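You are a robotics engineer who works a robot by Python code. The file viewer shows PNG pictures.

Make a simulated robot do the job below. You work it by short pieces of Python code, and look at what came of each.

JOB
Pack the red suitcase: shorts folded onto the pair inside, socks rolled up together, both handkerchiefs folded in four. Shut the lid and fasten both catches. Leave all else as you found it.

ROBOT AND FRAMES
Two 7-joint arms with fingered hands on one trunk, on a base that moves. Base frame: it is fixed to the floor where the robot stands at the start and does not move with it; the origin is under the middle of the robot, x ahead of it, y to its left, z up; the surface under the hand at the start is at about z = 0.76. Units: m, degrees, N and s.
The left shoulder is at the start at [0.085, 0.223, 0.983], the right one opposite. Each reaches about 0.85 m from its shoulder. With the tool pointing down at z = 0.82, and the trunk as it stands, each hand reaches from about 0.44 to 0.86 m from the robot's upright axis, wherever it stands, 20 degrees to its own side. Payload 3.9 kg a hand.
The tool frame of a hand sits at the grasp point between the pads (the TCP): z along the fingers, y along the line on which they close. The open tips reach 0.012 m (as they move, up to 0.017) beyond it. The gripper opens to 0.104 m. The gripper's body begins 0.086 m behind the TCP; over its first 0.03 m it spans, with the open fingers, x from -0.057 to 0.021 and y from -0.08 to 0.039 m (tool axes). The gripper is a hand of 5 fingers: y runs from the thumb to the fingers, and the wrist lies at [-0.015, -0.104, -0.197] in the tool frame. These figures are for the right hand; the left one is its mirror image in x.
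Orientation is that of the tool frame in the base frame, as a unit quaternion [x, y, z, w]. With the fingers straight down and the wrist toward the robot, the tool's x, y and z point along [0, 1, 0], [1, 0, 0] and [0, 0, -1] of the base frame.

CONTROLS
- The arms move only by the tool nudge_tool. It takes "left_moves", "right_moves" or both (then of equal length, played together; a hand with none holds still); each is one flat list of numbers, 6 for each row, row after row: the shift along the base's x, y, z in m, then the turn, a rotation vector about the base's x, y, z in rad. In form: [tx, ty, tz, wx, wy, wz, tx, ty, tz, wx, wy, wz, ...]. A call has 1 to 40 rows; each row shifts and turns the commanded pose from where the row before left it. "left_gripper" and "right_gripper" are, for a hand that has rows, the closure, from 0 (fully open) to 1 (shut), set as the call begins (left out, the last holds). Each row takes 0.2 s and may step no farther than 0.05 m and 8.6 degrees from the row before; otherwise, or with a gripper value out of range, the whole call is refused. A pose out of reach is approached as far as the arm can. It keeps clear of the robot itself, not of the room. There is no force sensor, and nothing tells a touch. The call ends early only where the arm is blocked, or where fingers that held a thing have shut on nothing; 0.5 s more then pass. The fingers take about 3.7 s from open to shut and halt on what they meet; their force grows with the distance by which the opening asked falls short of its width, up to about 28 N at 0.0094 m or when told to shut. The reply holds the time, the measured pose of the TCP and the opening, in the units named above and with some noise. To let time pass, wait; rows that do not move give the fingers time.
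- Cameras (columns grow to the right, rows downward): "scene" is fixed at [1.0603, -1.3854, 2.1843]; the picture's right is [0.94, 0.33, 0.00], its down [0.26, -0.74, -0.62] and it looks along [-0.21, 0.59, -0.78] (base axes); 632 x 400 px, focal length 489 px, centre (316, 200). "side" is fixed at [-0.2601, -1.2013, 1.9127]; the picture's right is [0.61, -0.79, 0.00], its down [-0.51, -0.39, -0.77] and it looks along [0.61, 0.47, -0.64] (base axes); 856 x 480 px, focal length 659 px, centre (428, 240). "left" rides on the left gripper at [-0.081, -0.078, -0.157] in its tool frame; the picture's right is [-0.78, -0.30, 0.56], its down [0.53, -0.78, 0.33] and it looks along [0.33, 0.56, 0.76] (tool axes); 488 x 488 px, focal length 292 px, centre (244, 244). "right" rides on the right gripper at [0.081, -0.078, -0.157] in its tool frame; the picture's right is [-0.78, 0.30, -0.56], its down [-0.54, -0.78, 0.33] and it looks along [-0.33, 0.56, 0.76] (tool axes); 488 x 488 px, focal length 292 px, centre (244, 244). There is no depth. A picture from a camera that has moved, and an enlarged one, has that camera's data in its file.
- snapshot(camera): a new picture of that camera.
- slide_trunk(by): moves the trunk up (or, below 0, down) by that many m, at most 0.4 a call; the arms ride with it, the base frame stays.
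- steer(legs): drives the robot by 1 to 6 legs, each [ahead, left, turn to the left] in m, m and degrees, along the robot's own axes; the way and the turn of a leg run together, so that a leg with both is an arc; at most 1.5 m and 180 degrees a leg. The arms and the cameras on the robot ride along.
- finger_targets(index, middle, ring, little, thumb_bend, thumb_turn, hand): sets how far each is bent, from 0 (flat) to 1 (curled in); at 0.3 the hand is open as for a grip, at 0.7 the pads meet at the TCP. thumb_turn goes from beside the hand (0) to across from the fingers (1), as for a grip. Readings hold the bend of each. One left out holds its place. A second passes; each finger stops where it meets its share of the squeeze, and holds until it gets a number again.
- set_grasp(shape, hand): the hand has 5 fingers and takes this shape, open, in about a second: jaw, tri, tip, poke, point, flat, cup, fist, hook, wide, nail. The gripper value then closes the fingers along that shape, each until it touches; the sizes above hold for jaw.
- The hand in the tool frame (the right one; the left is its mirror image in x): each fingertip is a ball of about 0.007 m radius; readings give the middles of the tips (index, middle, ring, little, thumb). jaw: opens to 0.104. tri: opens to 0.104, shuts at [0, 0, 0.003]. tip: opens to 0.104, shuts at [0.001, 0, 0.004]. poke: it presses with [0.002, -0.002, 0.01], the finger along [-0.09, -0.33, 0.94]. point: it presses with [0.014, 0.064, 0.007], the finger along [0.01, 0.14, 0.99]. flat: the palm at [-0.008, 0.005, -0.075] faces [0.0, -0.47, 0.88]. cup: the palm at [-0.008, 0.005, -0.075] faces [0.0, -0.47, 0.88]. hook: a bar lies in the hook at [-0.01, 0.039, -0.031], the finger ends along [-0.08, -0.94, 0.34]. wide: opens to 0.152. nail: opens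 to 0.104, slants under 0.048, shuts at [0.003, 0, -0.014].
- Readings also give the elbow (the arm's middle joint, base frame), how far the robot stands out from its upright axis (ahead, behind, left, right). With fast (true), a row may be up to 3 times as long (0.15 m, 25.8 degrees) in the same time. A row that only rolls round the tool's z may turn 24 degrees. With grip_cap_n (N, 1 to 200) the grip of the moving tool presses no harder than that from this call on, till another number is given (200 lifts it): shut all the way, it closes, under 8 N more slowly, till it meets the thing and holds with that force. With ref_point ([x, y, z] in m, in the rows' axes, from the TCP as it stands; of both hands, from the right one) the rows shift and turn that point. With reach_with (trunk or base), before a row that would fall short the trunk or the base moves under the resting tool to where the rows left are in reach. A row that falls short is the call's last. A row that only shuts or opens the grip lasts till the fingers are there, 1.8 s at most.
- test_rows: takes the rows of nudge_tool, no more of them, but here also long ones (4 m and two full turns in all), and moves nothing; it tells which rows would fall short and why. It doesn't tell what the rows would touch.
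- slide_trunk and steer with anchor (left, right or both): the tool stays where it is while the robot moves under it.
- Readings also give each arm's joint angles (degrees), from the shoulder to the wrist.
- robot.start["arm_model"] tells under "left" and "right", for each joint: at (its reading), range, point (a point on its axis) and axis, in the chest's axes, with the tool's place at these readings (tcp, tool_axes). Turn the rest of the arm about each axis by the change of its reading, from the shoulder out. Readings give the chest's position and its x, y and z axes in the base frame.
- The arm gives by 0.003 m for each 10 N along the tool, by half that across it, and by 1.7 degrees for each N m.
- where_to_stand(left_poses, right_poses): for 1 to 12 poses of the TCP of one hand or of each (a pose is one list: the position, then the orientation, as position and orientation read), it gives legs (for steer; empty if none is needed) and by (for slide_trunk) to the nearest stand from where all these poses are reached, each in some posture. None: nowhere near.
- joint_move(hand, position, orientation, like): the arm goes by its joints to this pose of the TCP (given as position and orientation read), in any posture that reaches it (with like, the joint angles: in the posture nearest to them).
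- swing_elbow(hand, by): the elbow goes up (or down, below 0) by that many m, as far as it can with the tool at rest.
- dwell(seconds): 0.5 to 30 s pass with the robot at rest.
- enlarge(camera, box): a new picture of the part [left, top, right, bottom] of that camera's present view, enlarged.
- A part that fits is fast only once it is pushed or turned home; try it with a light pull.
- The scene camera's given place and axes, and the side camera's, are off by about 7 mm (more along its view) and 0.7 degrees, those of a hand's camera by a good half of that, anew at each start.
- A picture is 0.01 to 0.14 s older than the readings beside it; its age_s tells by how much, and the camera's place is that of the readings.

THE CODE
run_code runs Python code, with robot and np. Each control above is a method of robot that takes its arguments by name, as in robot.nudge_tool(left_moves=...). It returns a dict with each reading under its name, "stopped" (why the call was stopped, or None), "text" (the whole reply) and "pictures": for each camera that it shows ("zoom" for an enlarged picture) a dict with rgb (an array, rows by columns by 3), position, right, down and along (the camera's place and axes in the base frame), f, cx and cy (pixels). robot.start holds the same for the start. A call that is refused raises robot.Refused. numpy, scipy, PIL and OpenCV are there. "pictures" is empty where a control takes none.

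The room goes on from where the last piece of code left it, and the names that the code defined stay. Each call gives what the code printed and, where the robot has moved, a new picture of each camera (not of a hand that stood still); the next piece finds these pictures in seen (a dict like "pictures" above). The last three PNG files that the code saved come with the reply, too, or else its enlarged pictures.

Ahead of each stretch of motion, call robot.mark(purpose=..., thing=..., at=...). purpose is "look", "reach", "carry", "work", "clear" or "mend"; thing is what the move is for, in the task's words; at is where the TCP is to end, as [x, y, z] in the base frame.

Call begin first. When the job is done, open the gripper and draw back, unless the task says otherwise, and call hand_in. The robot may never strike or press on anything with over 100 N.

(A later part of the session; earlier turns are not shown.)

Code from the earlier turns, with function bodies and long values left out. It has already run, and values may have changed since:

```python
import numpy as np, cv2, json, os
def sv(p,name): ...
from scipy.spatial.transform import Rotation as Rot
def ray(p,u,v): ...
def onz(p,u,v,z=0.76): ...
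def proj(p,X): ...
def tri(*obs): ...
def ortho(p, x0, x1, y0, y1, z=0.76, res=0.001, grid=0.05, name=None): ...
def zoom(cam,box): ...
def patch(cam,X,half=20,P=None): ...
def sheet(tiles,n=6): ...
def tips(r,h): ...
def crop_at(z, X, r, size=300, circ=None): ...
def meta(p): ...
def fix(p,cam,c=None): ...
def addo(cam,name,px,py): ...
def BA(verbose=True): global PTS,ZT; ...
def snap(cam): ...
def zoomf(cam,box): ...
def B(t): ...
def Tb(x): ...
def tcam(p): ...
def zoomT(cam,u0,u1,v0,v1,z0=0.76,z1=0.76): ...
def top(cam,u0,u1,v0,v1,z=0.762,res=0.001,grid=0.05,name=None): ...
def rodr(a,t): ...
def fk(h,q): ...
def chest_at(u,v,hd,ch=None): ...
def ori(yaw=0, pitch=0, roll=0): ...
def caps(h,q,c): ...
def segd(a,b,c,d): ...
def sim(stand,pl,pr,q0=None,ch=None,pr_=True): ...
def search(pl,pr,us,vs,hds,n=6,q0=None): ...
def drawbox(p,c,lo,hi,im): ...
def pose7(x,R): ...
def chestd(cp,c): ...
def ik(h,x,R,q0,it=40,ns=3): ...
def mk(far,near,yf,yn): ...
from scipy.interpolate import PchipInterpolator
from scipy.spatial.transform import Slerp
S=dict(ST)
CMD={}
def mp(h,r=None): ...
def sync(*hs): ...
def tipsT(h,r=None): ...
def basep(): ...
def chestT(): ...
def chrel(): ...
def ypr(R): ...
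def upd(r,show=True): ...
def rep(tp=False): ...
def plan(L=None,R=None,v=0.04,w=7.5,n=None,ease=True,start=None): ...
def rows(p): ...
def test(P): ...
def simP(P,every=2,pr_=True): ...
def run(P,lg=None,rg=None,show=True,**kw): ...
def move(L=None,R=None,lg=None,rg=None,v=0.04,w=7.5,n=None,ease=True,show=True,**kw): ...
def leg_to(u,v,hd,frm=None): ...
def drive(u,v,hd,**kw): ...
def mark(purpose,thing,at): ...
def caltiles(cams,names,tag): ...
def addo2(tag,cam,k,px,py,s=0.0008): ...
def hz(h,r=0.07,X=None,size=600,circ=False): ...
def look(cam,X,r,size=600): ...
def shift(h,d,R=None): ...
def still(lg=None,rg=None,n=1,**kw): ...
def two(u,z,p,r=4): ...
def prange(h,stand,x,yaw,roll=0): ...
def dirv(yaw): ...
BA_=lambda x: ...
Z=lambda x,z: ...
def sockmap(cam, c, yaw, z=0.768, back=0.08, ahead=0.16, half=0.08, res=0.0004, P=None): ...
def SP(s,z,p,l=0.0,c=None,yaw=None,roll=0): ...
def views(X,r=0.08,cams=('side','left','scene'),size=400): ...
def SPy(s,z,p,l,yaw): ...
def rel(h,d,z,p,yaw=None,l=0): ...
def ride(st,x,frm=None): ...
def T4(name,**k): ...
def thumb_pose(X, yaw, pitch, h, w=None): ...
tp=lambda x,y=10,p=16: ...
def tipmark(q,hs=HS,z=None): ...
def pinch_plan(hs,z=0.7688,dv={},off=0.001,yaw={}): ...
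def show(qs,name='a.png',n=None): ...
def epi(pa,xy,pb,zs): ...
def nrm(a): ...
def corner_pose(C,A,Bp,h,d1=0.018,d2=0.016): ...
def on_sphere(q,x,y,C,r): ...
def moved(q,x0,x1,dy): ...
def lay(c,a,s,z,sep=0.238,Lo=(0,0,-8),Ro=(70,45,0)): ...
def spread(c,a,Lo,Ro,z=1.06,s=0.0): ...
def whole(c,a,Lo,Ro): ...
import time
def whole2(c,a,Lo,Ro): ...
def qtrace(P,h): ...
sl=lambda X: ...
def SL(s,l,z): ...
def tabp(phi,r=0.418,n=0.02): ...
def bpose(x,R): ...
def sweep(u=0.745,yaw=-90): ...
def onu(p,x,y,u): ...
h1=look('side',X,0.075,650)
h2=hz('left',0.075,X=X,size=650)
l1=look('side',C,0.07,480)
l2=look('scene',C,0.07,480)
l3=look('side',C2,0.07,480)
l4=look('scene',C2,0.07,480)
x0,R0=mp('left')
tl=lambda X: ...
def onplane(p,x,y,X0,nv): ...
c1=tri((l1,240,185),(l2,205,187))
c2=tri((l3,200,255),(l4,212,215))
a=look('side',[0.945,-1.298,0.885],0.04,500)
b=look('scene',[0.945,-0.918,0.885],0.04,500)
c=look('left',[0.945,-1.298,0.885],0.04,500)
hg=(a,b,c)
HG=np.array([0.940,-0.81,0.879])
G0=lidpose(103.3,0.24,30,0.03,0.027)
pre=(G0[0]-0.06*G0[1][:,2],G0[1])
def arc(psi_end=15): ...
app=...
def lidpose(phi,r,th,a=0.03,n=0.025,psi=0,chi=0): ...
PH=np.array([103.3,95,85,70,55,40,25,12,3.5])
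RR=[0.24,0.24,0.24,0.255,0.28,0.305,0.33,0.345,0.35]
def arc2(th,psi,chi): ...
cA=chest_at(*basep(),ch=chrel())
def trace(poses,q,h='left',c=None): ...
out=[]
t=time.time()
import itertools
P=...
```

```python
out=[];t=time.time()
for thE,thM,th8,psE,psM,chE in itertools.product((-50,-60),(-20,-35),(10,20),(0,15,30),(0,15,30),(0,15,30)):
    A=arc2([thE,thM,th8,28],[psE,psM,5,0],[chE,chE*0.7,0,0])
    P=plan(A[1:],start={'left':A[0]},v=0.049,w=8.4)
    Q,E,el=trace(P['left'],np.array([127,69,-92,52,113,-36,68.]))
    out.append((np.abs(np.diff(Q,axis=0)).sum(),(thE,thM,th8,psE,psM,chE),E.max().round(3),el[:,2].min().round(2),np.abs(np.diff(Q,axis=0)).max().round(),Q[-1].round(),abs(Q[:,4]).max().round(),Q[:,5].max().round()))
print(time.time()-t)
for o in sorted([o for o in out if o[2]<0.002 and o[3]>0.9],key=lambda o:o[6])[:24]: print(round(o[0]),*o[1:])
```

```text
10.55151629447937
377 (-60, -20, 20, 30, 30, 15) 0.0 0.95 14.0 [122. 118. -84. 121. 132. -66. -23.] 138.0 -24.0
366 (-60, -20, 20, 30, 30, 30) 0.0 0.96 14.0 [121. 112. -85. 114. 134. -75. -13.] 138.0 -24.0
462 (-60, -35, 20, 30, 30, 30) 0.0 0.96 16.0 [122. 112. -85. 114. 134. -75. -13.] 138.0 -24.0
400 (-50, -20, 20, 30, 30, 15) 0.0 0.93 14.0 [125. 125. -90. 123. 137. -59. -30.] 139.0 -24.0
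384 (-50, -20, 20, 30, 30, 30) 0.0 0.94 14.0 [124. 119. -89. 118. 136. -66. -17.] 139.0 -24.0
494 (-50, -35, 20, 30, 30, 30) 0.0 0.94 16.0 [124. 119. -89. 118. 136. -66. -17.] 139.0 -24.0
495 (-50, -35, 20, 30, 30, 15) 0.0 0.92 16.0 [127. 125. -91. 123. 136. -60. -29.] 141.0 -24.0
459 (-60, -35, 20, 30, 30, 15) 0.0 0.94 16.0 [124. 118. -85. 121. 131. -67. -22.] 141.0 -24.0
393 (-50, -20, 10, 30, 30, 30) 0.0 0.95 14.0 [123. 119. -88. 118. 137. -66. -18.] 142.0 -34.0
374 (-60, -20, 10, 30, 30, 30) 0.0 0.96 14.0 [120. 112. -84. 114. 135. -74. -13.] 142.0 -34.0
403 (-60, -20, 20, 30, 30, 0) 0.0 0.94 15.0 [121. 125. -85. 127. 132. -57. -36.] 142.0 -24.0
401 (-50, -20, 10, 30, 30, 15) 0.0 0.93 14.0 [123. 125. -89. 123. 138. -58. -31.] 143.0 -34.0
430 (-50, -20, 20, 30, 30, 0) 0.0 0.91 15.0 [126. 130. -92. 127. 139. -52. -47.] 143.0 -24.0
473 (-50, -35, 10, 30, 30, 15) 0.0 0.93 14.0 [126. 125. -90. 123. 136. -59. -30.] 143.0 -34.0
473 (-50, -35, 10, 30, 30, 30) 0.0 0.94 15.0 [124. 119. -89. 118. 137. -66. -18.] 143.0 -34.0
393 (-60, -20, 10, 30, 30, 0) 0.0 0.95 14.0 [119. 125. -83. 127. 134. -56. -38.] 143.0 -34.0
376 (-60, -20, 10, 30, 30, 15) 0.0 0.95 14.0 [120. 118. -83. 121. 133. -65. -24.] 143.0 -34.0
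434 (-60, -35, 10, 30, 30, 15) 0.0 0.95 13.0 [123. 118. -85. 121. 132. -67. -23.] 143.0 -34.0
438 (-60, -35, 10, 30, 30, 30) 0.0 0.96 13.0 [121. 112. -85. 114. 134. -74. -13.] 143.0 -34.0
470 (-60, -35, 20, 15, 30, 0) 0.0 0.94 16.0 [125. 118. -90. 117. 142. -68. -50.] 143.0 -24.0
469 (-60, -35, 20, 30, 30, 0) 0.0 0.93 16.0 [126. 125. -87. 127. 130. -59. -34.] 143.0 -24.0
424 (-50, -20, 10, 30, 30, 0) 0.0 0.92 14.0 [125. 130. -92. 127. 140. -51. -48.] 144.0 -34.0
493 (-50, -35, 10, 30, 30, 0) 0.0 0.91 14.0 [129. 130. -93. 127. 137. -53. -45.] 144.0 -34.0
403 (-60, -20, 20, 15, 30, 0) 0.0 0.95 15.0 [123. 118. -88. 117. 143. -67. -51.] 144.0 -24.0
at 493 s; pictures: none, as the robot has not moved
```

```python
def handballs(bf,bt):
    B_=[];ty=np.interp(bf,[0,0.2,0.3,0.45,0.54,0.7],[0.105,0.074,0.059,0.039,0.028,0.007]);tz=np.interp(bf,[0,0.2,0.3,0.7],[-0.02,-0.002,0.003,0.004])
    for x,dz,dy,bul in((-0.006,0,0,0.009),(0.011,0.001,0,0.016),(0.028,-0.003,0.001,0.013),(0.043,-0.016,0.003,0.008)):
        m=np.array([x,0.028,-0.0745]);t=np.array([x,ty+dy,tz+dz]);e=nrm(t-m);nb=np.array([0,e[2],-e[1]])
        for f in np.linspace(0,1,12): B_.append((*(m+(t-m)*f+nb*bul*np.interp(f,[0,0.47,0.8,1],[0,1,0.7,0])),0.0095-0.0025*f,1))
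    y=np.interp(bt,[0.3,0.45,0.54,0.7],[-0.06,-0.0404,-0.0276,-0.008]);d=y+0.0404
    pts=[np.array([0.002,y,0.0035]),np.array([0.002,-0.046+0.75*d,-0.016]),np.array([0,-0.047+0.4*d,-0.052]),np.array([-0.003,-0.038+0.2*d,-0.072]),np.array([-0.005,-0.0315,-0.091])];rs=[0.007,0.009,0.011,0.017,0.015]
    for i in range(4):
        for f in np.linspace(0,1,6): B_.append((*(pts[i]+(pts[i+1]-pts[i])*f),rs[i]+(rs[i+1]-rs[i])*f,0))
    for x in(-0.008,0.01,0.028,0.04):
        for y,z in((0.012,-0.088),(-0.012,-0.108),(-0.04,-0.13)): B_.append((x,y,z,0.017,2))
    B_+= [(-0.081,-0.078,-0.157,0.025,3),(-0.05,-0.08,-0.165,0.015,3),(0.015,-0.075,-0.16,0.04,3),(0.015,-0.104,-0.197,0.05,3)]
    return np.array(B_)
def boxd(p,lo,hi):
    q=np.maximum(np.array(lo)-p,p-np.array(hi));return np.linalg.norm(np.maximum(q,0),axis=1)+np.minimum(q.max(1),0)
def lidd(X,phi):
    p=np.radians(phi);D=X-HG;L=np.c_[D@[-np.cos(p),0,np.sin(p)],-D[:,1],D@[np.sin(p),0,np.cos(p)]]
    return np.min([boxd(L,(0.004,0,0.03),(0.405,0.6,0.036)),boxd(L,(0.004,0,0),(0.405,0.009,0.036)),boxd(L,(0.396,0,0),(0.405,0.6,0.036))],0)
def cased(X): return np.min([boxd(X,(0.537,-0.819,0.76),(0.937,-0.81,0.879)),boxd(X,(0.537,-1.41,0.76),(0.546,-0.81,0.879)),X[:,2]-0.761],0)
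def check(pose,phi,bf,bt):
    b=handballs(bf,bt);X=pose[0]+b[:,:3]@pose[1].T;ph=np.arange(max(0,phi-20),min(104,phi+20),0.25)
    dT=np.array([(lidd(X,p)-b[:,3])[b[:,4]==0].min() for p in ph]);dF=np.array([(lidd(X,p)-b[:,3])[b[:,4]>0].min() for p in ph])
    ok=(dT>0)&(dF>0);i=np.argmin(abs(ph-phi)+1000*~ok);lo=hi=i
    while lo>0 and ok[lo-1]: lo-=1
    while hi<len(ph)-1 and ok[hi+1]: hi+=1
    tip=X[48]
    return 'phi %.0f free %.1f..%.1f (%s) case %.3f wall %.3f thumbtip a %.3f z %.3f'%(phi,ph[lo],ph[hi],ok[i],(cased(X)-b[:,3]).min(),(1.083-X[:,0]-b[:,3]).min(),HG[1]-tip[1],tip[2])
def lidthumb(phi,r,th,psi,chi,a,n,bt=0.48):
    x,R=lidpose(phi,r,th,a,n,psi,chi);return x-R@handballs(0.48,bt)[48,:3],R
A1=[lidpose(103.3,0.24,28,0.03,0.024,0,0),lidpose(95,0.24,26,0.03,0.022,3,0),lidpose(85,0.245,20,0.03,0.022,8,0),lidpose(70,0.26,4,0.03,0.023,20,4)]
for p,ph in zip(A1,(103.3,95,85,70)): print(check(p,ph,0.48,0.48))
pre=(A1[0][0]-0.06*A1[0][1][:,2],A1[0][1])
for f in(0.06,0.04,0.02,0.01): print(f,check((A1[0][0]-f*A1[0][1][:,2],A1[0][1]),103.3,0.48,0.48))
spec=[(55,0.28,-14,28,8,0.026,-0.010),(40,0.30,-29,30,11,0.024,-0.012),(25,0.32,-42,30,13,0.022,-0.014),(12,0.335,-50,30,15,0.021,-0.016),(5,0.34,-53,30,15,0.02,-0.017)]
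A2=[lidthumb(*s) for s in spec]
for p,s in zip(A2,spec): print(check(p,s[0],0.22,0.48))
```

```text
phi 103 free 97.3..103.8 (True) case 0.191 wall 0.024 thumbtip a 0.050 z 1.112
phi 95 free 88.8..96.5 (True) case 0.195 wall 0.059 thumbtip a 0.049 z 1.116
phi 85 free 80.0..87.0 (True) case 0.206 wall 0.097 thumbtip a 0.045 z 1.118
phi 70 free 67.5..73.2 (True) case 0.222 wall 0.156 thumbtip a 0.035 z 1.118
0.06 phi 103 free 96.8..103.8 (True) case 0.199 wall 0.052 thumbtip a -0.003 z 1.119
0.04 phi 103 free 98.3..103.8 (True) case 0.197 wall 0.042 thumbtip a 0.015 z 1.116
0.02 phi 103 free 97.3..103.8 (True) case 0.196 wall 0.033 thumbtip a 0.032 z 1.114
0.01 phi 103 free 97.3..103.8 (True) case 0.193 wall 0.029 thumbtip a 0.041 z 1.113
phi 55 free 55.5..63.0 (True) case 0.217 wall 0.187 thumbtip a 0.026 z 1.103
phi 40 free 41.8..47.2 (True) case 0.177 wall 0.257 thumbtip a 0.024 z 1.063
phi 25 free 5.0..14.8 (True) case 0.116 wall 0.322 thumbtip a 0.022 z 1.002
phi 12 free 0.0..1.8 (True) case 0.048 wall 0.364 thumbtip a 0.021 z 0.933
phi 5 free 22.8..24.8 (True) case 0.010 wall 0.379 thumbtip a 0.020 z 0.892
at 493 s; pictures: none, as the robot has not moved
```

```python
def parts(pose,phi,bf,bt):
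    b=handballs(bf,bt);X=pose[0]+b[:,:3]@pose[1].T;ph=np.arange(max(0,phi-8),phi+14,0.1)
    dT=np.array([(lidd(X,p)-b[:,3])[48:60].min() for p in ph]);bad=np.where(dT<0)[0];rest=ph[min(bad.max()+1,len(ph)-1)] if len(bad) else ph[0]
    d=lidd(X,rest)-b[:,3]
    return 'phi %.0f rest %.1f idx %.3f mid %.3f ring %.3f lit %.3f thenar %.3f palm %.3f wrist %.3f case %.3f'%(phi,rest,d[:12].min(),d[12:24].min(),d[24:36].min(),d[36:48].min(),d[60:72].min(),d[b[:,4]==2].min(),d[b[:,4]==3].min(),(cased(X)-b[:,3]).min())
for bf in(0.22,0.1):
    for p,s in zip(A2,spec): print(bf,parts(p,s[0],bf,0.48))
spec=[(55,0.28,-14,25,4,0.026,-0.012),(40,0.30,-29,28,3,0.024,-0.015),(25,0.32,-41,28,2,0.022,-0.018),(12,0.335,-48,28,0,0.021,-0.020),(5,0.34,-50,28,0,0.02,-0.021)]
A2=[lidthumb(*s) for s in spec]
for bf in(0.22,0.1):
    for p,s in zip(A2,spec): print(bf,parts(p,s[0],bf,0.48))
P=plan(A1[1:]+A2,start={'left':A1[0]});Q,E,el=trace(P['left'],np.array([127,69,-92,52,113,-36,68.]));print(Q[::3].round(),el[::3,2].round(2),E.max())
```

```text
0.22 phi 55 rest 55.4 idx 0.034 mid 0.038 ring 0.041 lit 0.045 thenar 0.012 palm 0.029 wrist 0.060 case 0.217
0.22 phi 40 rest 41.8 idx 0.028 mid 0.025 ring 0.025 lit 0.032 thenar 0.010 palm 0.022 wrist 0.058 case 0.177
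0.22 phi 25 rest 27.9 idx 0.003 mid 0.000 ring 0.001 lit 0.010 thenar 0.007 palm 0.017 wrist 0.060 case 0.116
0.22 phi 12 rest 15.6 idx -0.010 mid -0.009 ring -0.009 lit -0.009 thenar 0.002 palm 0.009 wrist 0.061 case 0.048
0.22 phi 5 rest 8.7 idx -0.010 mid -0.010 ring -0.010 lit -0.010 thenar 0.001 palm 0.007 wrist 0.062 case 0.010
0.1 phi 55 rest 55.4 idx 0.034 mid 0.038 ring 0.042 lit 0.046 thenar 0.012 palm 0.029 wrist 0.060 case 0.217
0.1 phi 40 rest 41.8 idx 0.030 mid 0.030 ring 0.031 lit 0.034 thenar 0.010 palm 0.022 wrist 0.058 case 0.177
0.1 phi 25 rest 27.9 idx 0.023 mid 0.020 ring 0.020 lit 0.020 thenar 0.007 palm 0.017 wrist 0.060 case 0.116
0.1 phi 12 rest 15.6 idx 0.003 mid -0.001 ring 0.000 lit 0.009 thenar 0.002 palm 0.009 wrist 0.061 case 0.048
0.1 phi 5 rest 8.7 idx -0.004 mid -0.008 ring -0.007 lit 0.003 thenar 0.001 palm 0.007 wrist 0.062 case 0.010
0.22 phi 55 rest 54.7 idx 0.035 mid 0.039 ring 0.042 lit 0.046 thenar 0.013 palm 0.030 wrist 0.066 case 0.216
0.22 phi 40 rest 40.8 idx 0.030 mid 0.032 ring 0.034 lit 0.037 thenar 0.011 palm 0.022 wrist 0.064 case 0.175
0.22 phi 25 rest 26.4 idx 0.015 mid 0.014 ring 0.017 lit 0.027 thenar 0.008 palm 0.018 wrist 0.066 case 0.113
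0.22 phi 12 rest 13.9 idx 0.002 mid 0.002 ring 0.006 lit 0.017 thenar 0.005 palm 0.015 wrist 0.070 case 0.045
0.22 phi 5 rest 6.8 idx -0.001 mid -0.002 ring 0.002 lit 0.014 thenar 0.004 palm 0.016 wrist 0.070 case 0.006
0.1 phi 55 rest 54.7 idx 0.035 mid 0.039 ring 0.043 lit 0.047 thenar 0.013 palm 0.030 wrist 0.066 case 0.216
0.1 phi 40 rest 40.8 idx 0.030 mid 0.032 ring 0.034 lit 0.038 thenar 0.011 palm 0.022 wrist 0.064 case 0.175
0.1 phi 25 rest 26.4 idx 0.028 mid 0.028 ring 0.028 lit 0.030 thenar 0.008 palm 0.018 wrist 0.066 case 0.113
0.1 phi 12 rest 13.9 idx 0.022 mid 0.022 ring 0.025 lit 0.025 thenar 0.005 palm 0.015 wrist 0.070 case 0.045
0.1 phi 5 rest 6.8 idx 0.018 mid 0.018 ring 0.022 lit 0.025 thenar 0.004 palm 0.016 wrist 0.070 case 0.006
[[125.  64. -92.  50. 115. -34.  68.]
 [121.  77. -86.  70. 122. -26.  50.]
 [121.  82. -78.  72. 132. -43.  24.]
 [122.  87. -75.  78. 138. -58.   6.]
 [122. 100. -76.  97. 141. -61. -10.]
 [123. 117. -86. 118. 141. -54. -33.]] [1.04 1.01 1.01 1.   0.98 0.95] 3.6871553176828e-08
at 493 s; pictures: none, as the robot has not moved
```

```python
spec=[(55,0.28,-14,25,4,0.026,-0.010),(40,0.30,-29,28,3,0.025,-0.011),(25,0.32,-41,28,2,0.023,-0.012),(12,0.335,-48,28,0,0.021,-0.014),(5,0.34,-50,28,0,0.02,-0.015)]
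A2=[lidthumb(*s,bt=0.66) for s in spec]
for bf in(0.22,):
    for p,s in zip(A2,spec): print(bf,parts(p,s[0],bf,0.66))
print(parts(A1[-1],70,0.48,0.48),parts(A1[-1],70,0.22,0.66))
sl_=Slerp([0,1],Rot.from_matrix([CMD['left'][1],A1[0][1]]))
pre=(A1[0][0]-0.075*A1[0][1][:,2],A1[0][1])
app=[(np.array([0.83,-0.95,1.03]),sl_(0.4).as_matrix()),(np.array([0.90,-0.81,1.09]),sl_(0.8).as_matrix()),pre]
P=plan(app,v=0.04,w=7.5)
b=handballs(0.45,0.45);print([round(float(min((lidd(x+b[:,:3]@R.T,103.3)-b[:,3]).min(),(cased(x+b[:,:3]@R.T)-b[:,3]).min())),3) for x,R in P['left']])
print(np.round(pre[0],3))
r=test(P)
if r['text'].startswith('every'):
    mark("reach","suitcase lid",A1[0][0])
    run(P,lg=1-0.06/0.104)
    X=A1[0][0]+[0,0.03,0]
    show([hz('left',0.08),look('scene',X,0.09),look('side',X,0.09)],'a.png')
```

```text
0.22 phi 55 rest 53.7 idx 0.025 mid 0.030 ring 0.033 lit 0.037 thenar 0.018 palm 0.029 wrist 0.073 case 0.217
0.22 phi 40 rest 39.9 idx 0.021 mid 0.020 ring 0.022 lit 0.030 thenar 0.016 palm 0.020 wrist 0.075 case 0.178
0.22 phi 25 rest 25.7 idx 0.007 mid 0.006 ring 0.009 lit 0.019 thenar 0.015 palm 0.016 wrist 0.080 case 0.118
0.22 phi 12 rest 12.8 idx -0.002 mid -0.002 ring 0.001 lit 0.013 thenar 0.015 palm 0.015 wrist 0.085 case 0.050
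0.22 phi 5 rest 5.7 idx -0.005 mid -0.005 ring -0.001 lit 0.010 thenar 0.015 palm 0.015 wrist 0.084 case 0.010
phi 70 rest 67.5 idx 0.027 mid 0.025 ring 0.024 lit 0.024 thenar 0.009 palm 0.034 wrist 0.068 case 0.222 phi 70 rest 70.9 idx 0.026 mid 0.033 ring 0.037 lit 0.041 thenar 0.015 palm 0.034 wrist 0.080 case 0.234
[0.138, 0.136, 0.132, 0.128, 0.123, 0.118, 0.113, 0.108, 0.103, 0.092, 0.076, 0.064, 0.055, 0.05, 0.045, 0.04, 0.031, 0.029, 0.039, 0.04]
[ 0.984 -0.774  1.115]
every row is in reach
left fingertips at the last pose, as now bent (base frame): [[1.201, -0.418, 1.112], [1.198, -0.418, 1.095], [1.192, -0.417, 1.079], [1.181, -0.408, 1.066], [1.145, -0.473, 1.121]]
t=497.3 base [  0.125  -1.054 -24.2  ] trunk [-0.121, 0.271]
  left [ 0.9844 -0.7729  1.1144] [ 28.5 -12.  -83.8] err [ 0.1  0.9 -0.7] w 0.06 q [127  72 -89  54 116 -40  64] bend [0.47, 0.47, 0.47, 0.47, 0.47, 1.0]
  right [ 0.3391 -1.5434  0.9607] [-45.4   9.8   0. ] err [0.  1.  0.5] w 0.0411 q [ 106   87  -51  140 -104  100 -114] bend [0.54, 0.54, 0.54, 0.54, 0.55, 1.0]
at 497 s; pictures: scene, left, side, a.png
```

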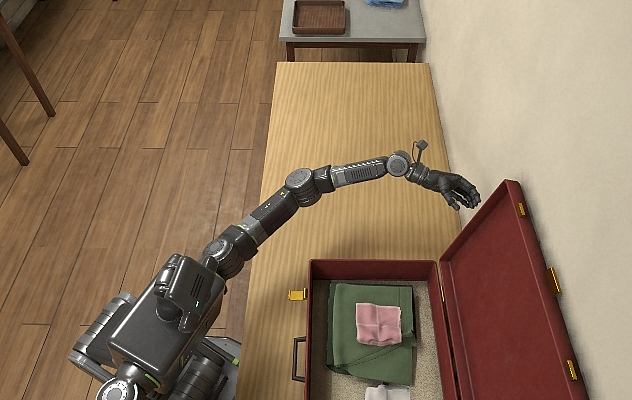

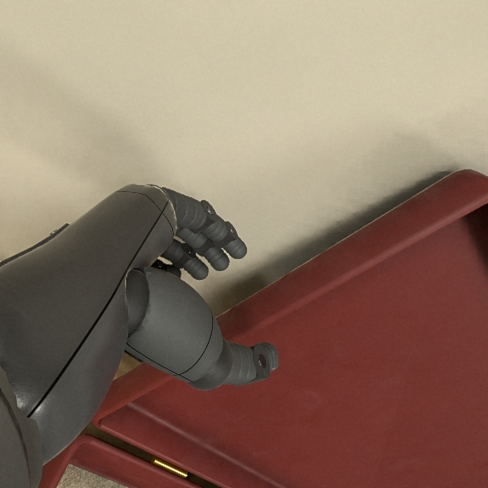

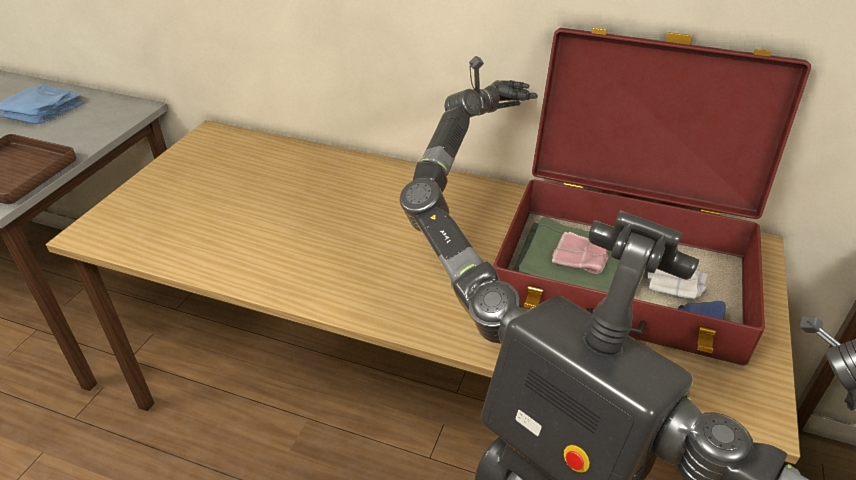

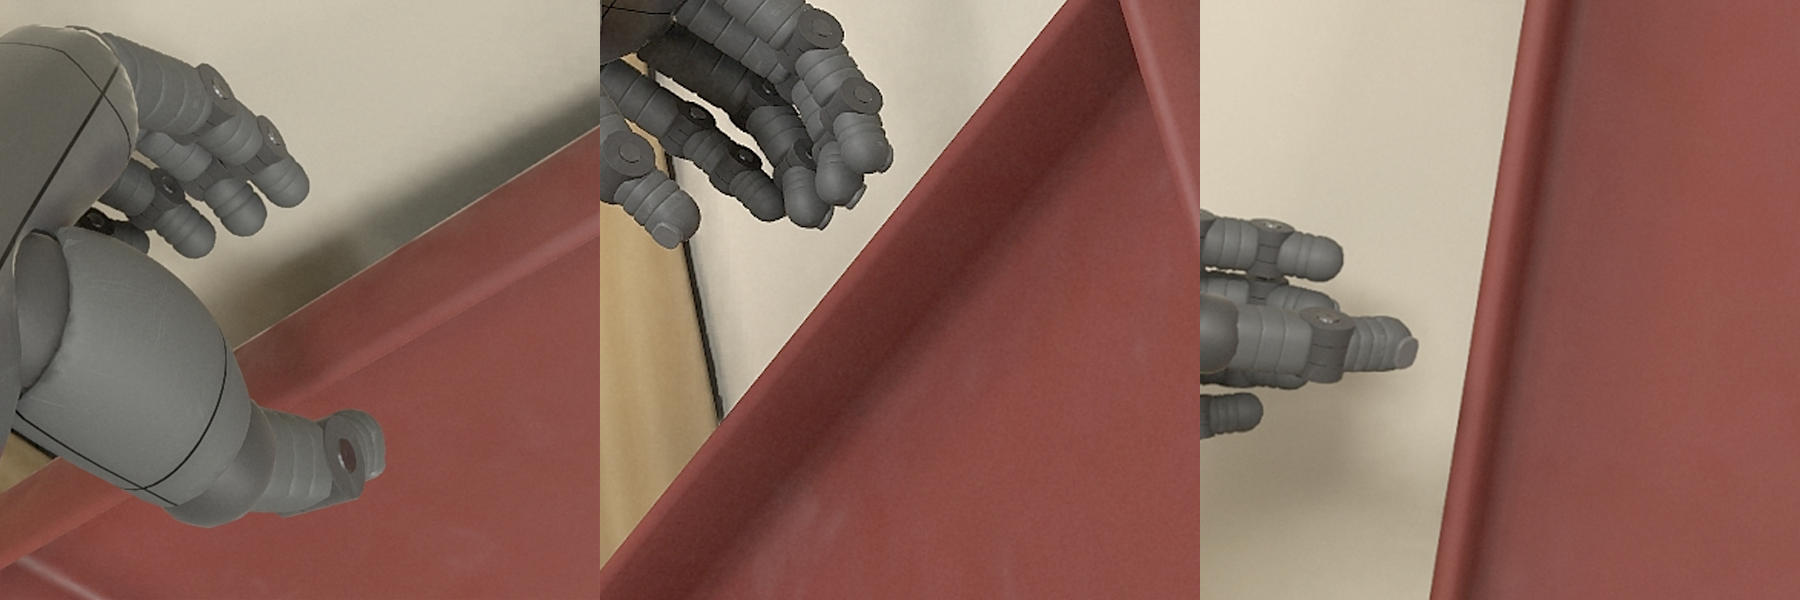

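```python
import cv2
def lidpt(phi,r,a,n):
    p=np.radians(phi);return HG+r*np.array([-np.cos(p),0,np.sin(p)])+[0,-a,0]+n*np.array([np.sin(p),0,np.cos(p)])
def drawlid(q,phi):
    im=np.ascontiguousarray(q['rgb']).copy()
    for n,col in((0,(0,255,255)),(0.036,(0,255,0))):
        pts=[lidpt(phi,r,0,n) for r in np.linspace(0.004,0.405,60)]+[lidpt(phi,0.405,a,n) for a in np.linspace(0,0.6,90)]
        for X in pts:
            if (X-q['position'])@q['along']>0.02:
                x,y=proj(q,X)[:2]
                if abs(x)<3000 and abs(y)<3000: cv2.circle(im,(int(x),int(y)),1,col,-1)
    return im
X=A1[0][0]+[0,0.03,0]
show([drawlid(q,103.3) for q in(hz('left',0.12),look('scene',X,0.09),look('side',X,0.09))],'a.png')
```

```text
at 497 s; pictures: a.png
```

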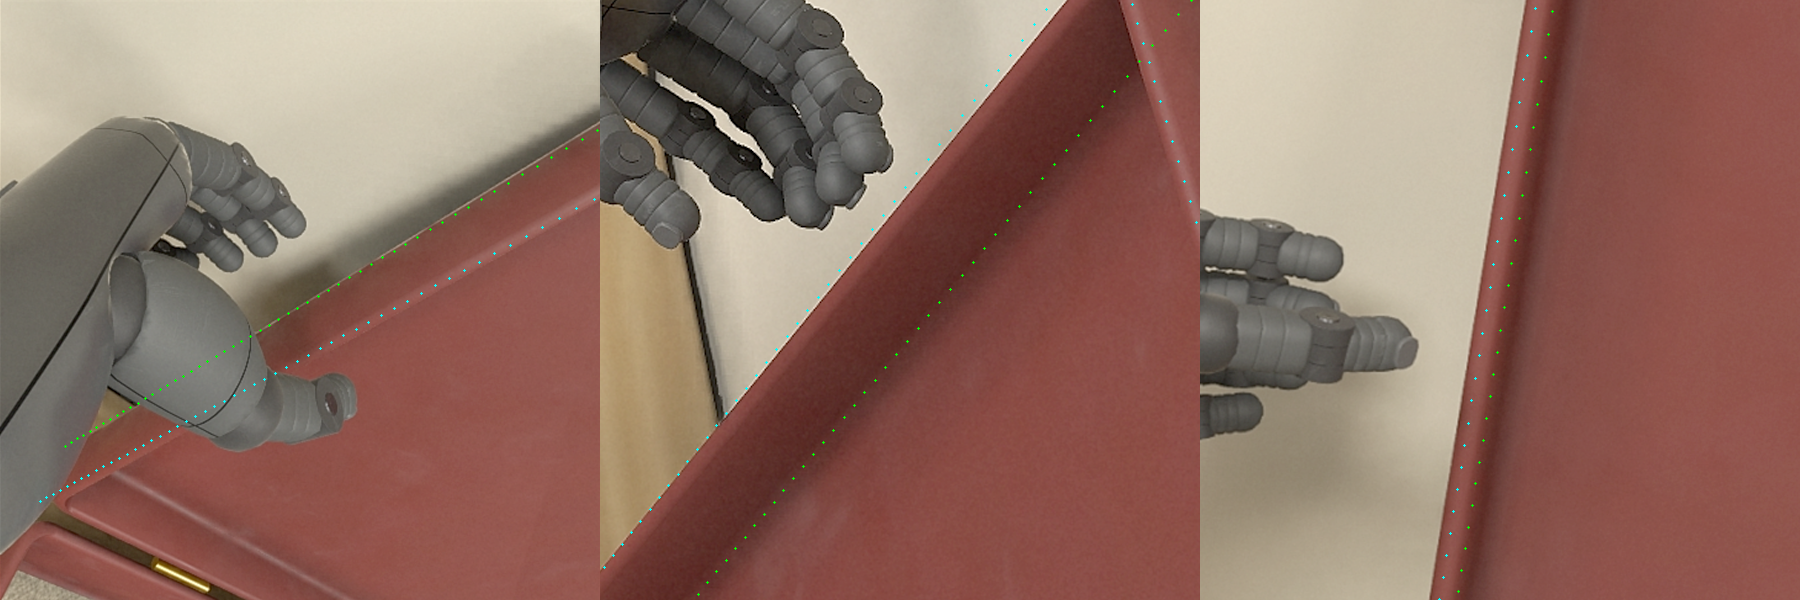

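```python
G0=lidpose(103.3,0.24,28,0.031,0.027,0,0)
mark("reach","suitcase lid",G0[0])
move([G0],v=0.018,show=False)
mark("work","suitcase lid",A2[-1][0])
try: move([lidpose(100,0.24,27,0.031,0.024,1,0),lidpose(94,0.24,26,0.03,0.022,3,0)],v=0.008)
except RuntimeError as e: print(e)
X=mp('left')[0]+[0,0.02,0]
show([drawlid(q,95) for q in(hz('left',0.12),look('scene',X,0.12),look('side',X,0.12))],'a.png')
```

```text
t=501.5 base [  0.125  -1.054 -24.2  ] trunk [-0.121, 0.271]
  left [ 0.9778 -0.8401  1.1157] [ 26.   -2.3 -85.6] err [-0.9 -0.1 -1.2] w 0.06 q [126  74 -93  67 113 -26  66] bend [0.47, 0.47, 0.47, 0.47, 0.47, 1.0]
  right [ 0.3393 -1.5434  0.9608] [-45.4   9.8   0. ] err [0.2 1.1 0.6] w 0.0411 q [ 106   87  -50  140 -104  101 -114] bend [0.54, 0.54, 0.54, 0.54, 0.55, 1.0]
at 502 s; pictures: scene, left, side, a.png
```

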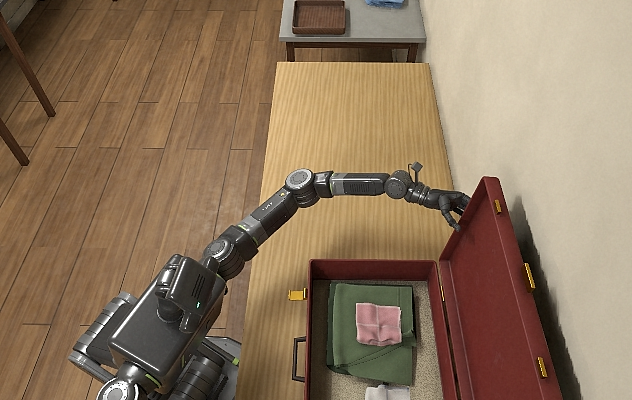

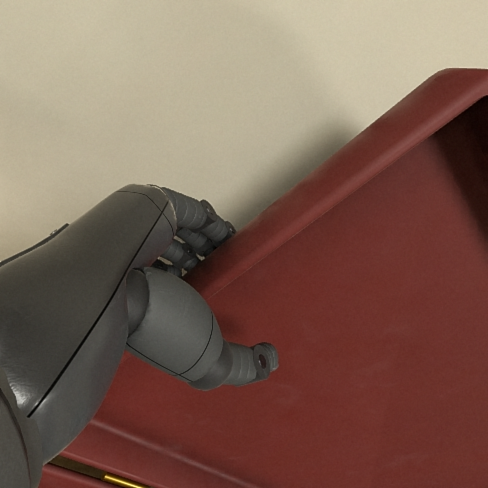

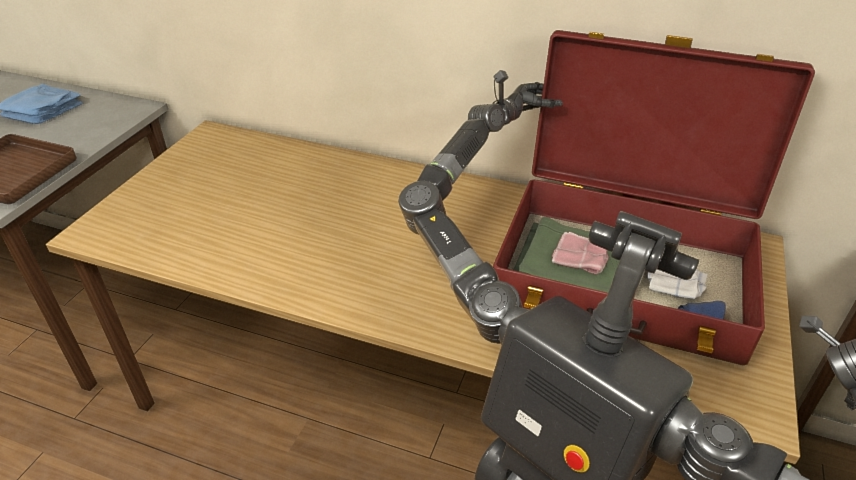

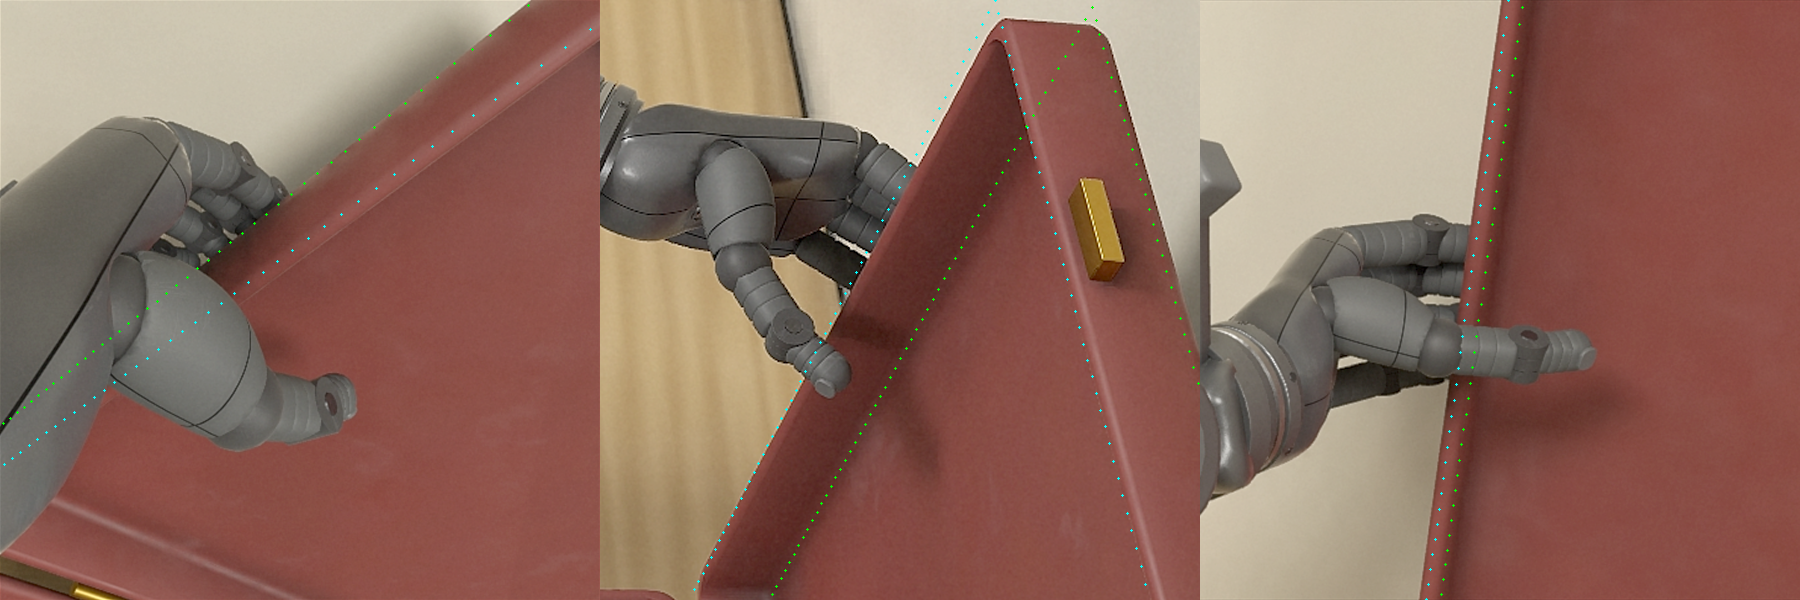

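```python
W=[lidpose(85,0.245,20,0.03,0.022,8,0),lidpose(72,0.258,6,0.03,0.023,18,3),lidpose(58,0.275,-10,0.032,0.023,25,4)]
for p,ph in zip(W,(85,72,58)): print(check(p,ph,0.47,0.47))
P=plan(W,v=0.012,w=4)
r=test(P)
if r['text'].startswith('every'):
    try: run(P)
    except RuntimeError as e: print(e)
X=mp('left')[0]+[0,0.02,0]
qs=[hz('left',0.12),look('scene',X,0.12),look('side',X,0.12)]
show([drawlid(q,58) for q in qs],'a.png');print(S['left_elbow'])
```

```text
phi 85 free 79.8..87.2 (True) case 0.207 wall 0.096 thumbtip a 0.046 z 1.118
phi 72 free 69.0..75.5 (True) case 0.221 wall 0.147 thumbtip a 0.036 z 1.118
phi 58 free 57.0..61.0 (True) case 0.221 wall 0.206 thumbtip a 0.028 z 1.106
every row is in reach
left fingertips at the last pose, as now bent (base frame): [[1.062, -0.561, 1.141], [1.066, -0.552, 1.128], [1.07, -0.54, 1.116], [1.072, -0.522, 1.111], [0.995, -0.566, 1.107]]
t=504.9 base [  0.125  -1.054 -24.2  ] trunk [-0.121, 0.271]
  left [ 0.8124 -0.8417  1.1236] [ -9.7  23.3 -61. ] err [-1.4  0.3 -0.8] w 0.0594 q [121  87 -74  78 136 -55  11] bend [0.47, 0.47, 0.47, 0.47, 0.48, 1.0]
  right [ 0.3391 -1.5435  0.9608] [-45.4   9.8   0. ] err [-0.   0.9  0.6] w 0.0411 q [ 106   87  -51  140 -104  101 -114] bend [0.54, 0.54, 0.54, 0.54, 0.55, 1.0]
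[0.6189, -0.435, 1.002]
at 505 s; pictures: scene, left, side, a.png
```

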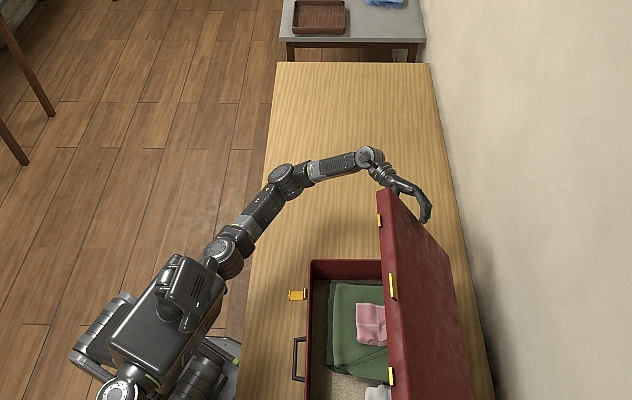

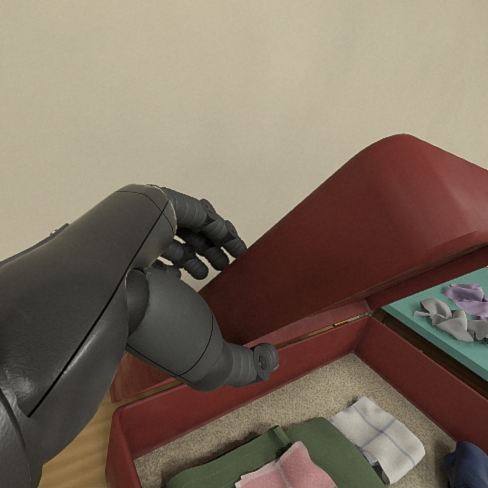

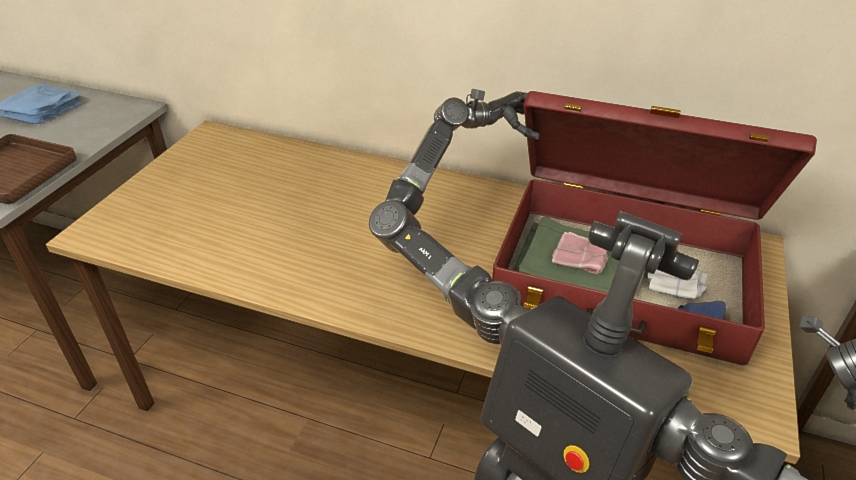

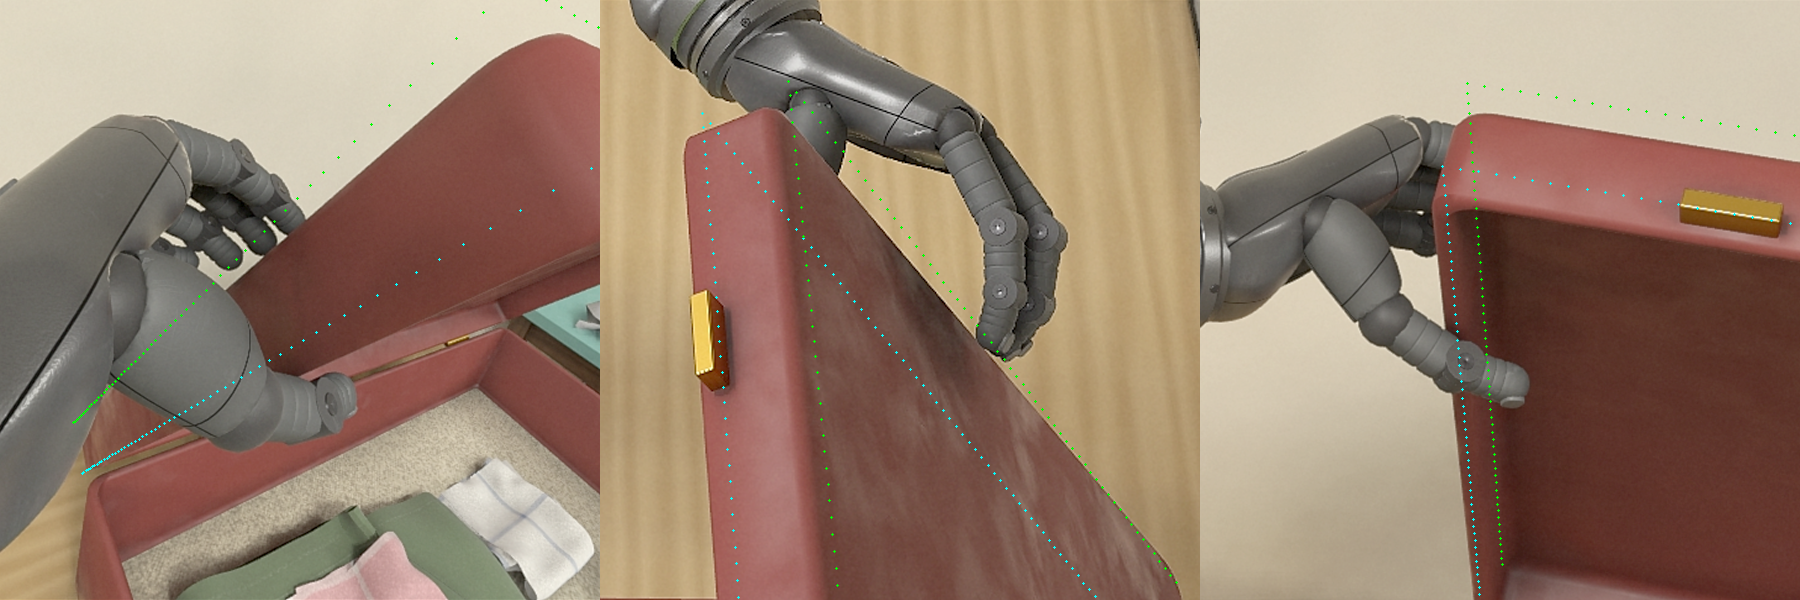

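```python
mark("work","suitcase lid",A2[-1][0])
r=robot.finger_targets(index=0.14,middle=0.14,ring=0.14,little=0.14,thumb_bend=0.57,hand='left');upd(r,False);print(S['left_bend'],S['left_fingertips'])
bt=S['left_bend'][4]
spec=[(42,0.30,-27,28,3,0.025,-0.012),(27,0.32,-40,28,2,0.023,-0.014),(14,0.335,-47,28,0,0.021,-0.017)]
W=[lidthumb(*s,bt=bt) for s in spec]
for p,s in zip(W,spec): print(parts(p,s[0],0.14,bt))
P=plan(W,v=0.016,w=4)
r=test(P)
if r['text'].startswith('every'):
    try: run(P)
    except RuntimeError as e: print(e)
X=tipsT('left')[4];print(np.round(tipsT('left'),4))
qs=[look('left',X,0.07),look('scene',X,0.12),look('side',X,0.09)]
show([drawlid(q,15) for q in qs],'a.png');print(S['left_elbow'])
```

```text
[0.17, 0.17, 0.17, 0.14, 0.46, 0.99] [[-0.009, 0.0779, -0.0069], [0.011, 0.082, -0.0019], [0.03, 0.0782, -0.0082], [0.0482, 0.0678, -0.0267], [-0.0019, -0.025, 0.0035]]
phi 42 rest 43.4 idx 0.031 mid 0.033 ring 0.036 lit 0.039 thenar 0.010 palm 0.022 wrist 0.064 case 0.185
phi 27 rest 29.4 idx 0.028 mid 0.029 ring 0.029 lit 0.030 thenar 0.007 palm 0.018 wrist 0.065 case 0.127
phi 14 rest 16.5 idx 0.018 mid 0.018 ring 0.022 lit 0.027 thenar 0.004 palm 0.016 wrist 0.070 case 0.059
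every row is in reach
left fingertips at the last pose, as now bent (base frame): [[0.899, -0.666, 1.021], [0.917, -0.657, 1.015], [0.925, -0.638, 1.013], [0.925, -0.611, 1.019], [0.838, -0.619, 0.952]]
t=510.1 base [  0.125  -1.054 -24.2  ] trunk [-0.121, 0.271]
  left [ 0.6267 -0.8533  0.9674] [-52.7  35.8 -15.3] err [-1.4  1.7 -1.9] w 0.0912 q [128 118 -88 119 139 -56 -32] bend [0.14, 0.14, 0.14, 0.13, 0.37, 1.0]
  right [ 0.3387 -1.5426  0.9613] [-45.4   9.9  -0.1] err [-0.4  1.8  1.1] w 0.0411 q [ 106   87  -51  140 -104  100 -114] bend [0.54, 0.54, 0.54, 0.54, 0.55, 1.0]
[[ 0.6567 -0.9031  1.0222]
 [ 0.6783 -0.9016  1.0175]
 [ 0.6908 -0.8853  1.0164]
 [ 0.698  -0.8585  1.0177]
 [ 0.6139 -0.8378  0.9498]]
[0.457, -0.442, 0.936]
at 510 s; pictures: scene, left, side, a.png
```

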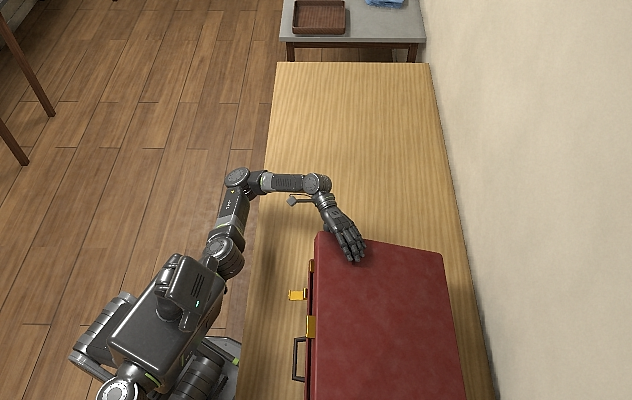

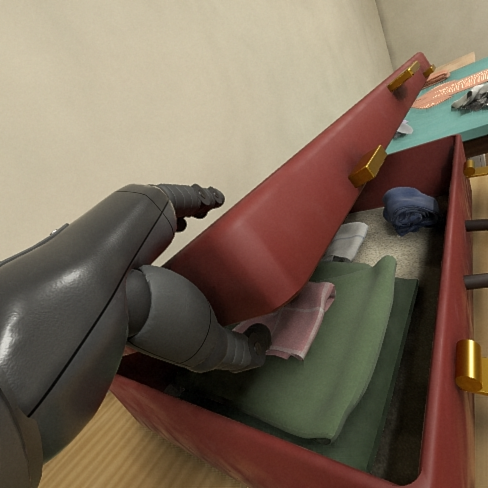

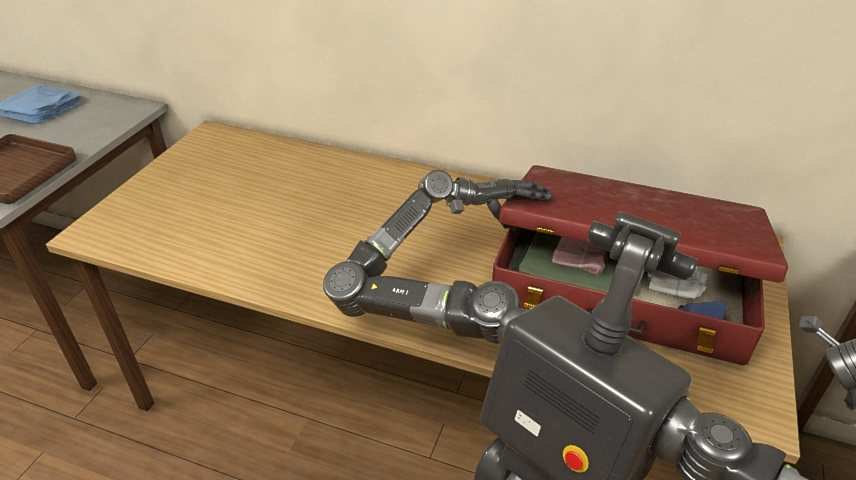

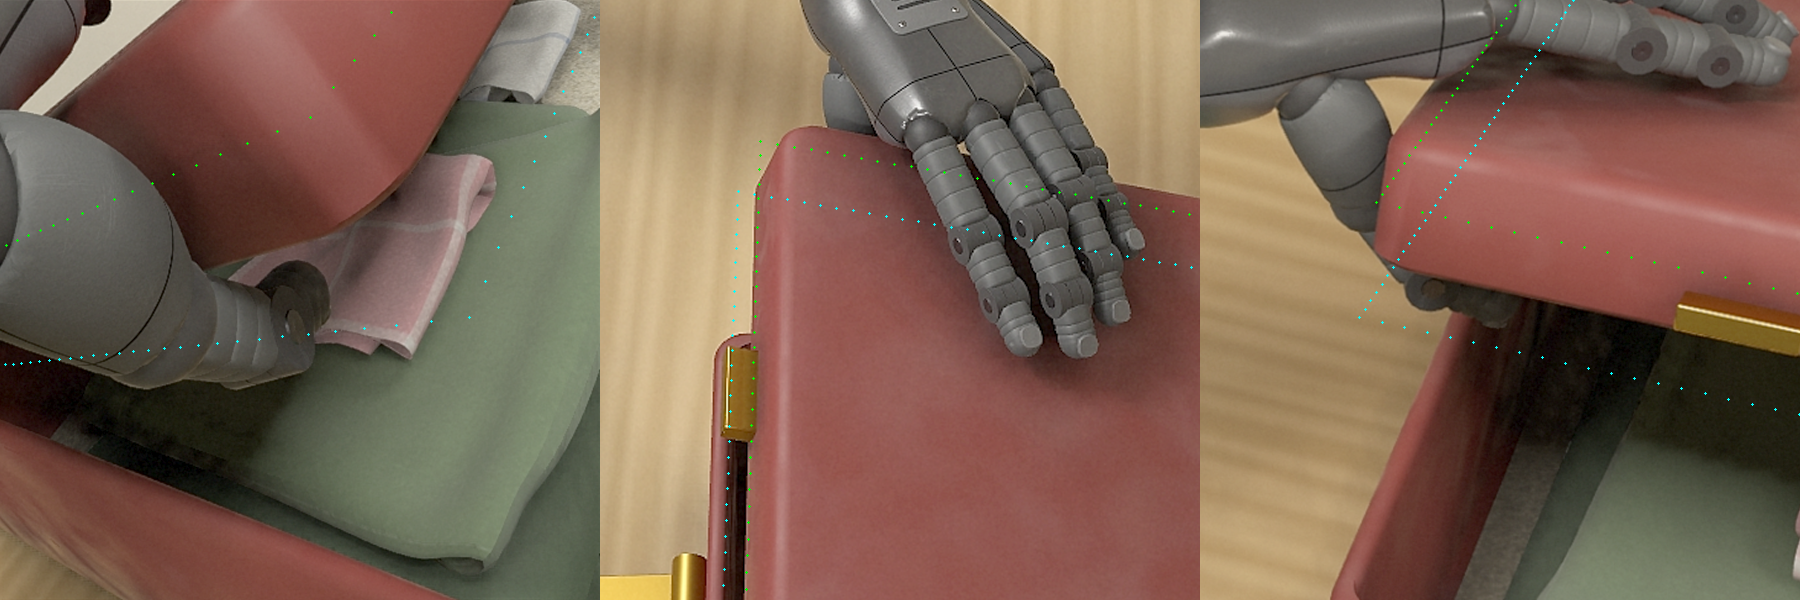

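```python
ip=tri((qs[0],290,322),(qs[2],228,293));print(ip,tipsT('left')[4],S['left_fingertips'][4])
x0,R0=mp('left');print(np.round(R0.T@(ip[0]-x0),4))
def drawcase(im,q):
    for X in [np.array([u,-0.81,0.879]) for u in np.linspace(0.537,0.937,80)]+[np.array([0.537,v,0.879]) for v in np.linspace(-0.81,-1.41,100)]:
        if (X-q['position'])@q['along']>0.02:
            x,y=proj(q,X)[:2]
            if abs(x)<3000 and abs(y)<3000: cv2.circle(im,(int(x),int(y)),1,(255,255,0),-1)
    return im
X=np.array([0.58,-0.83,0.92])
qs=[look('left',X,0.1),look('scene',X,0.1),look('side',X,0.1)]
show([drawcase(drawlid(q,18.3),q) for q in qs],'a.png')
```

```text
(array([ 0.5966, -0.8199,  0.9627]), [0.0020269355559536964, 0.0020269355559539384]) [ 0.6139 -0.8378  0.9498] [-0.0001, -0.0266, 0.0026]
[-0.0094 -0.0391 -0.0207]
at 510 s; pictures: a.png
```

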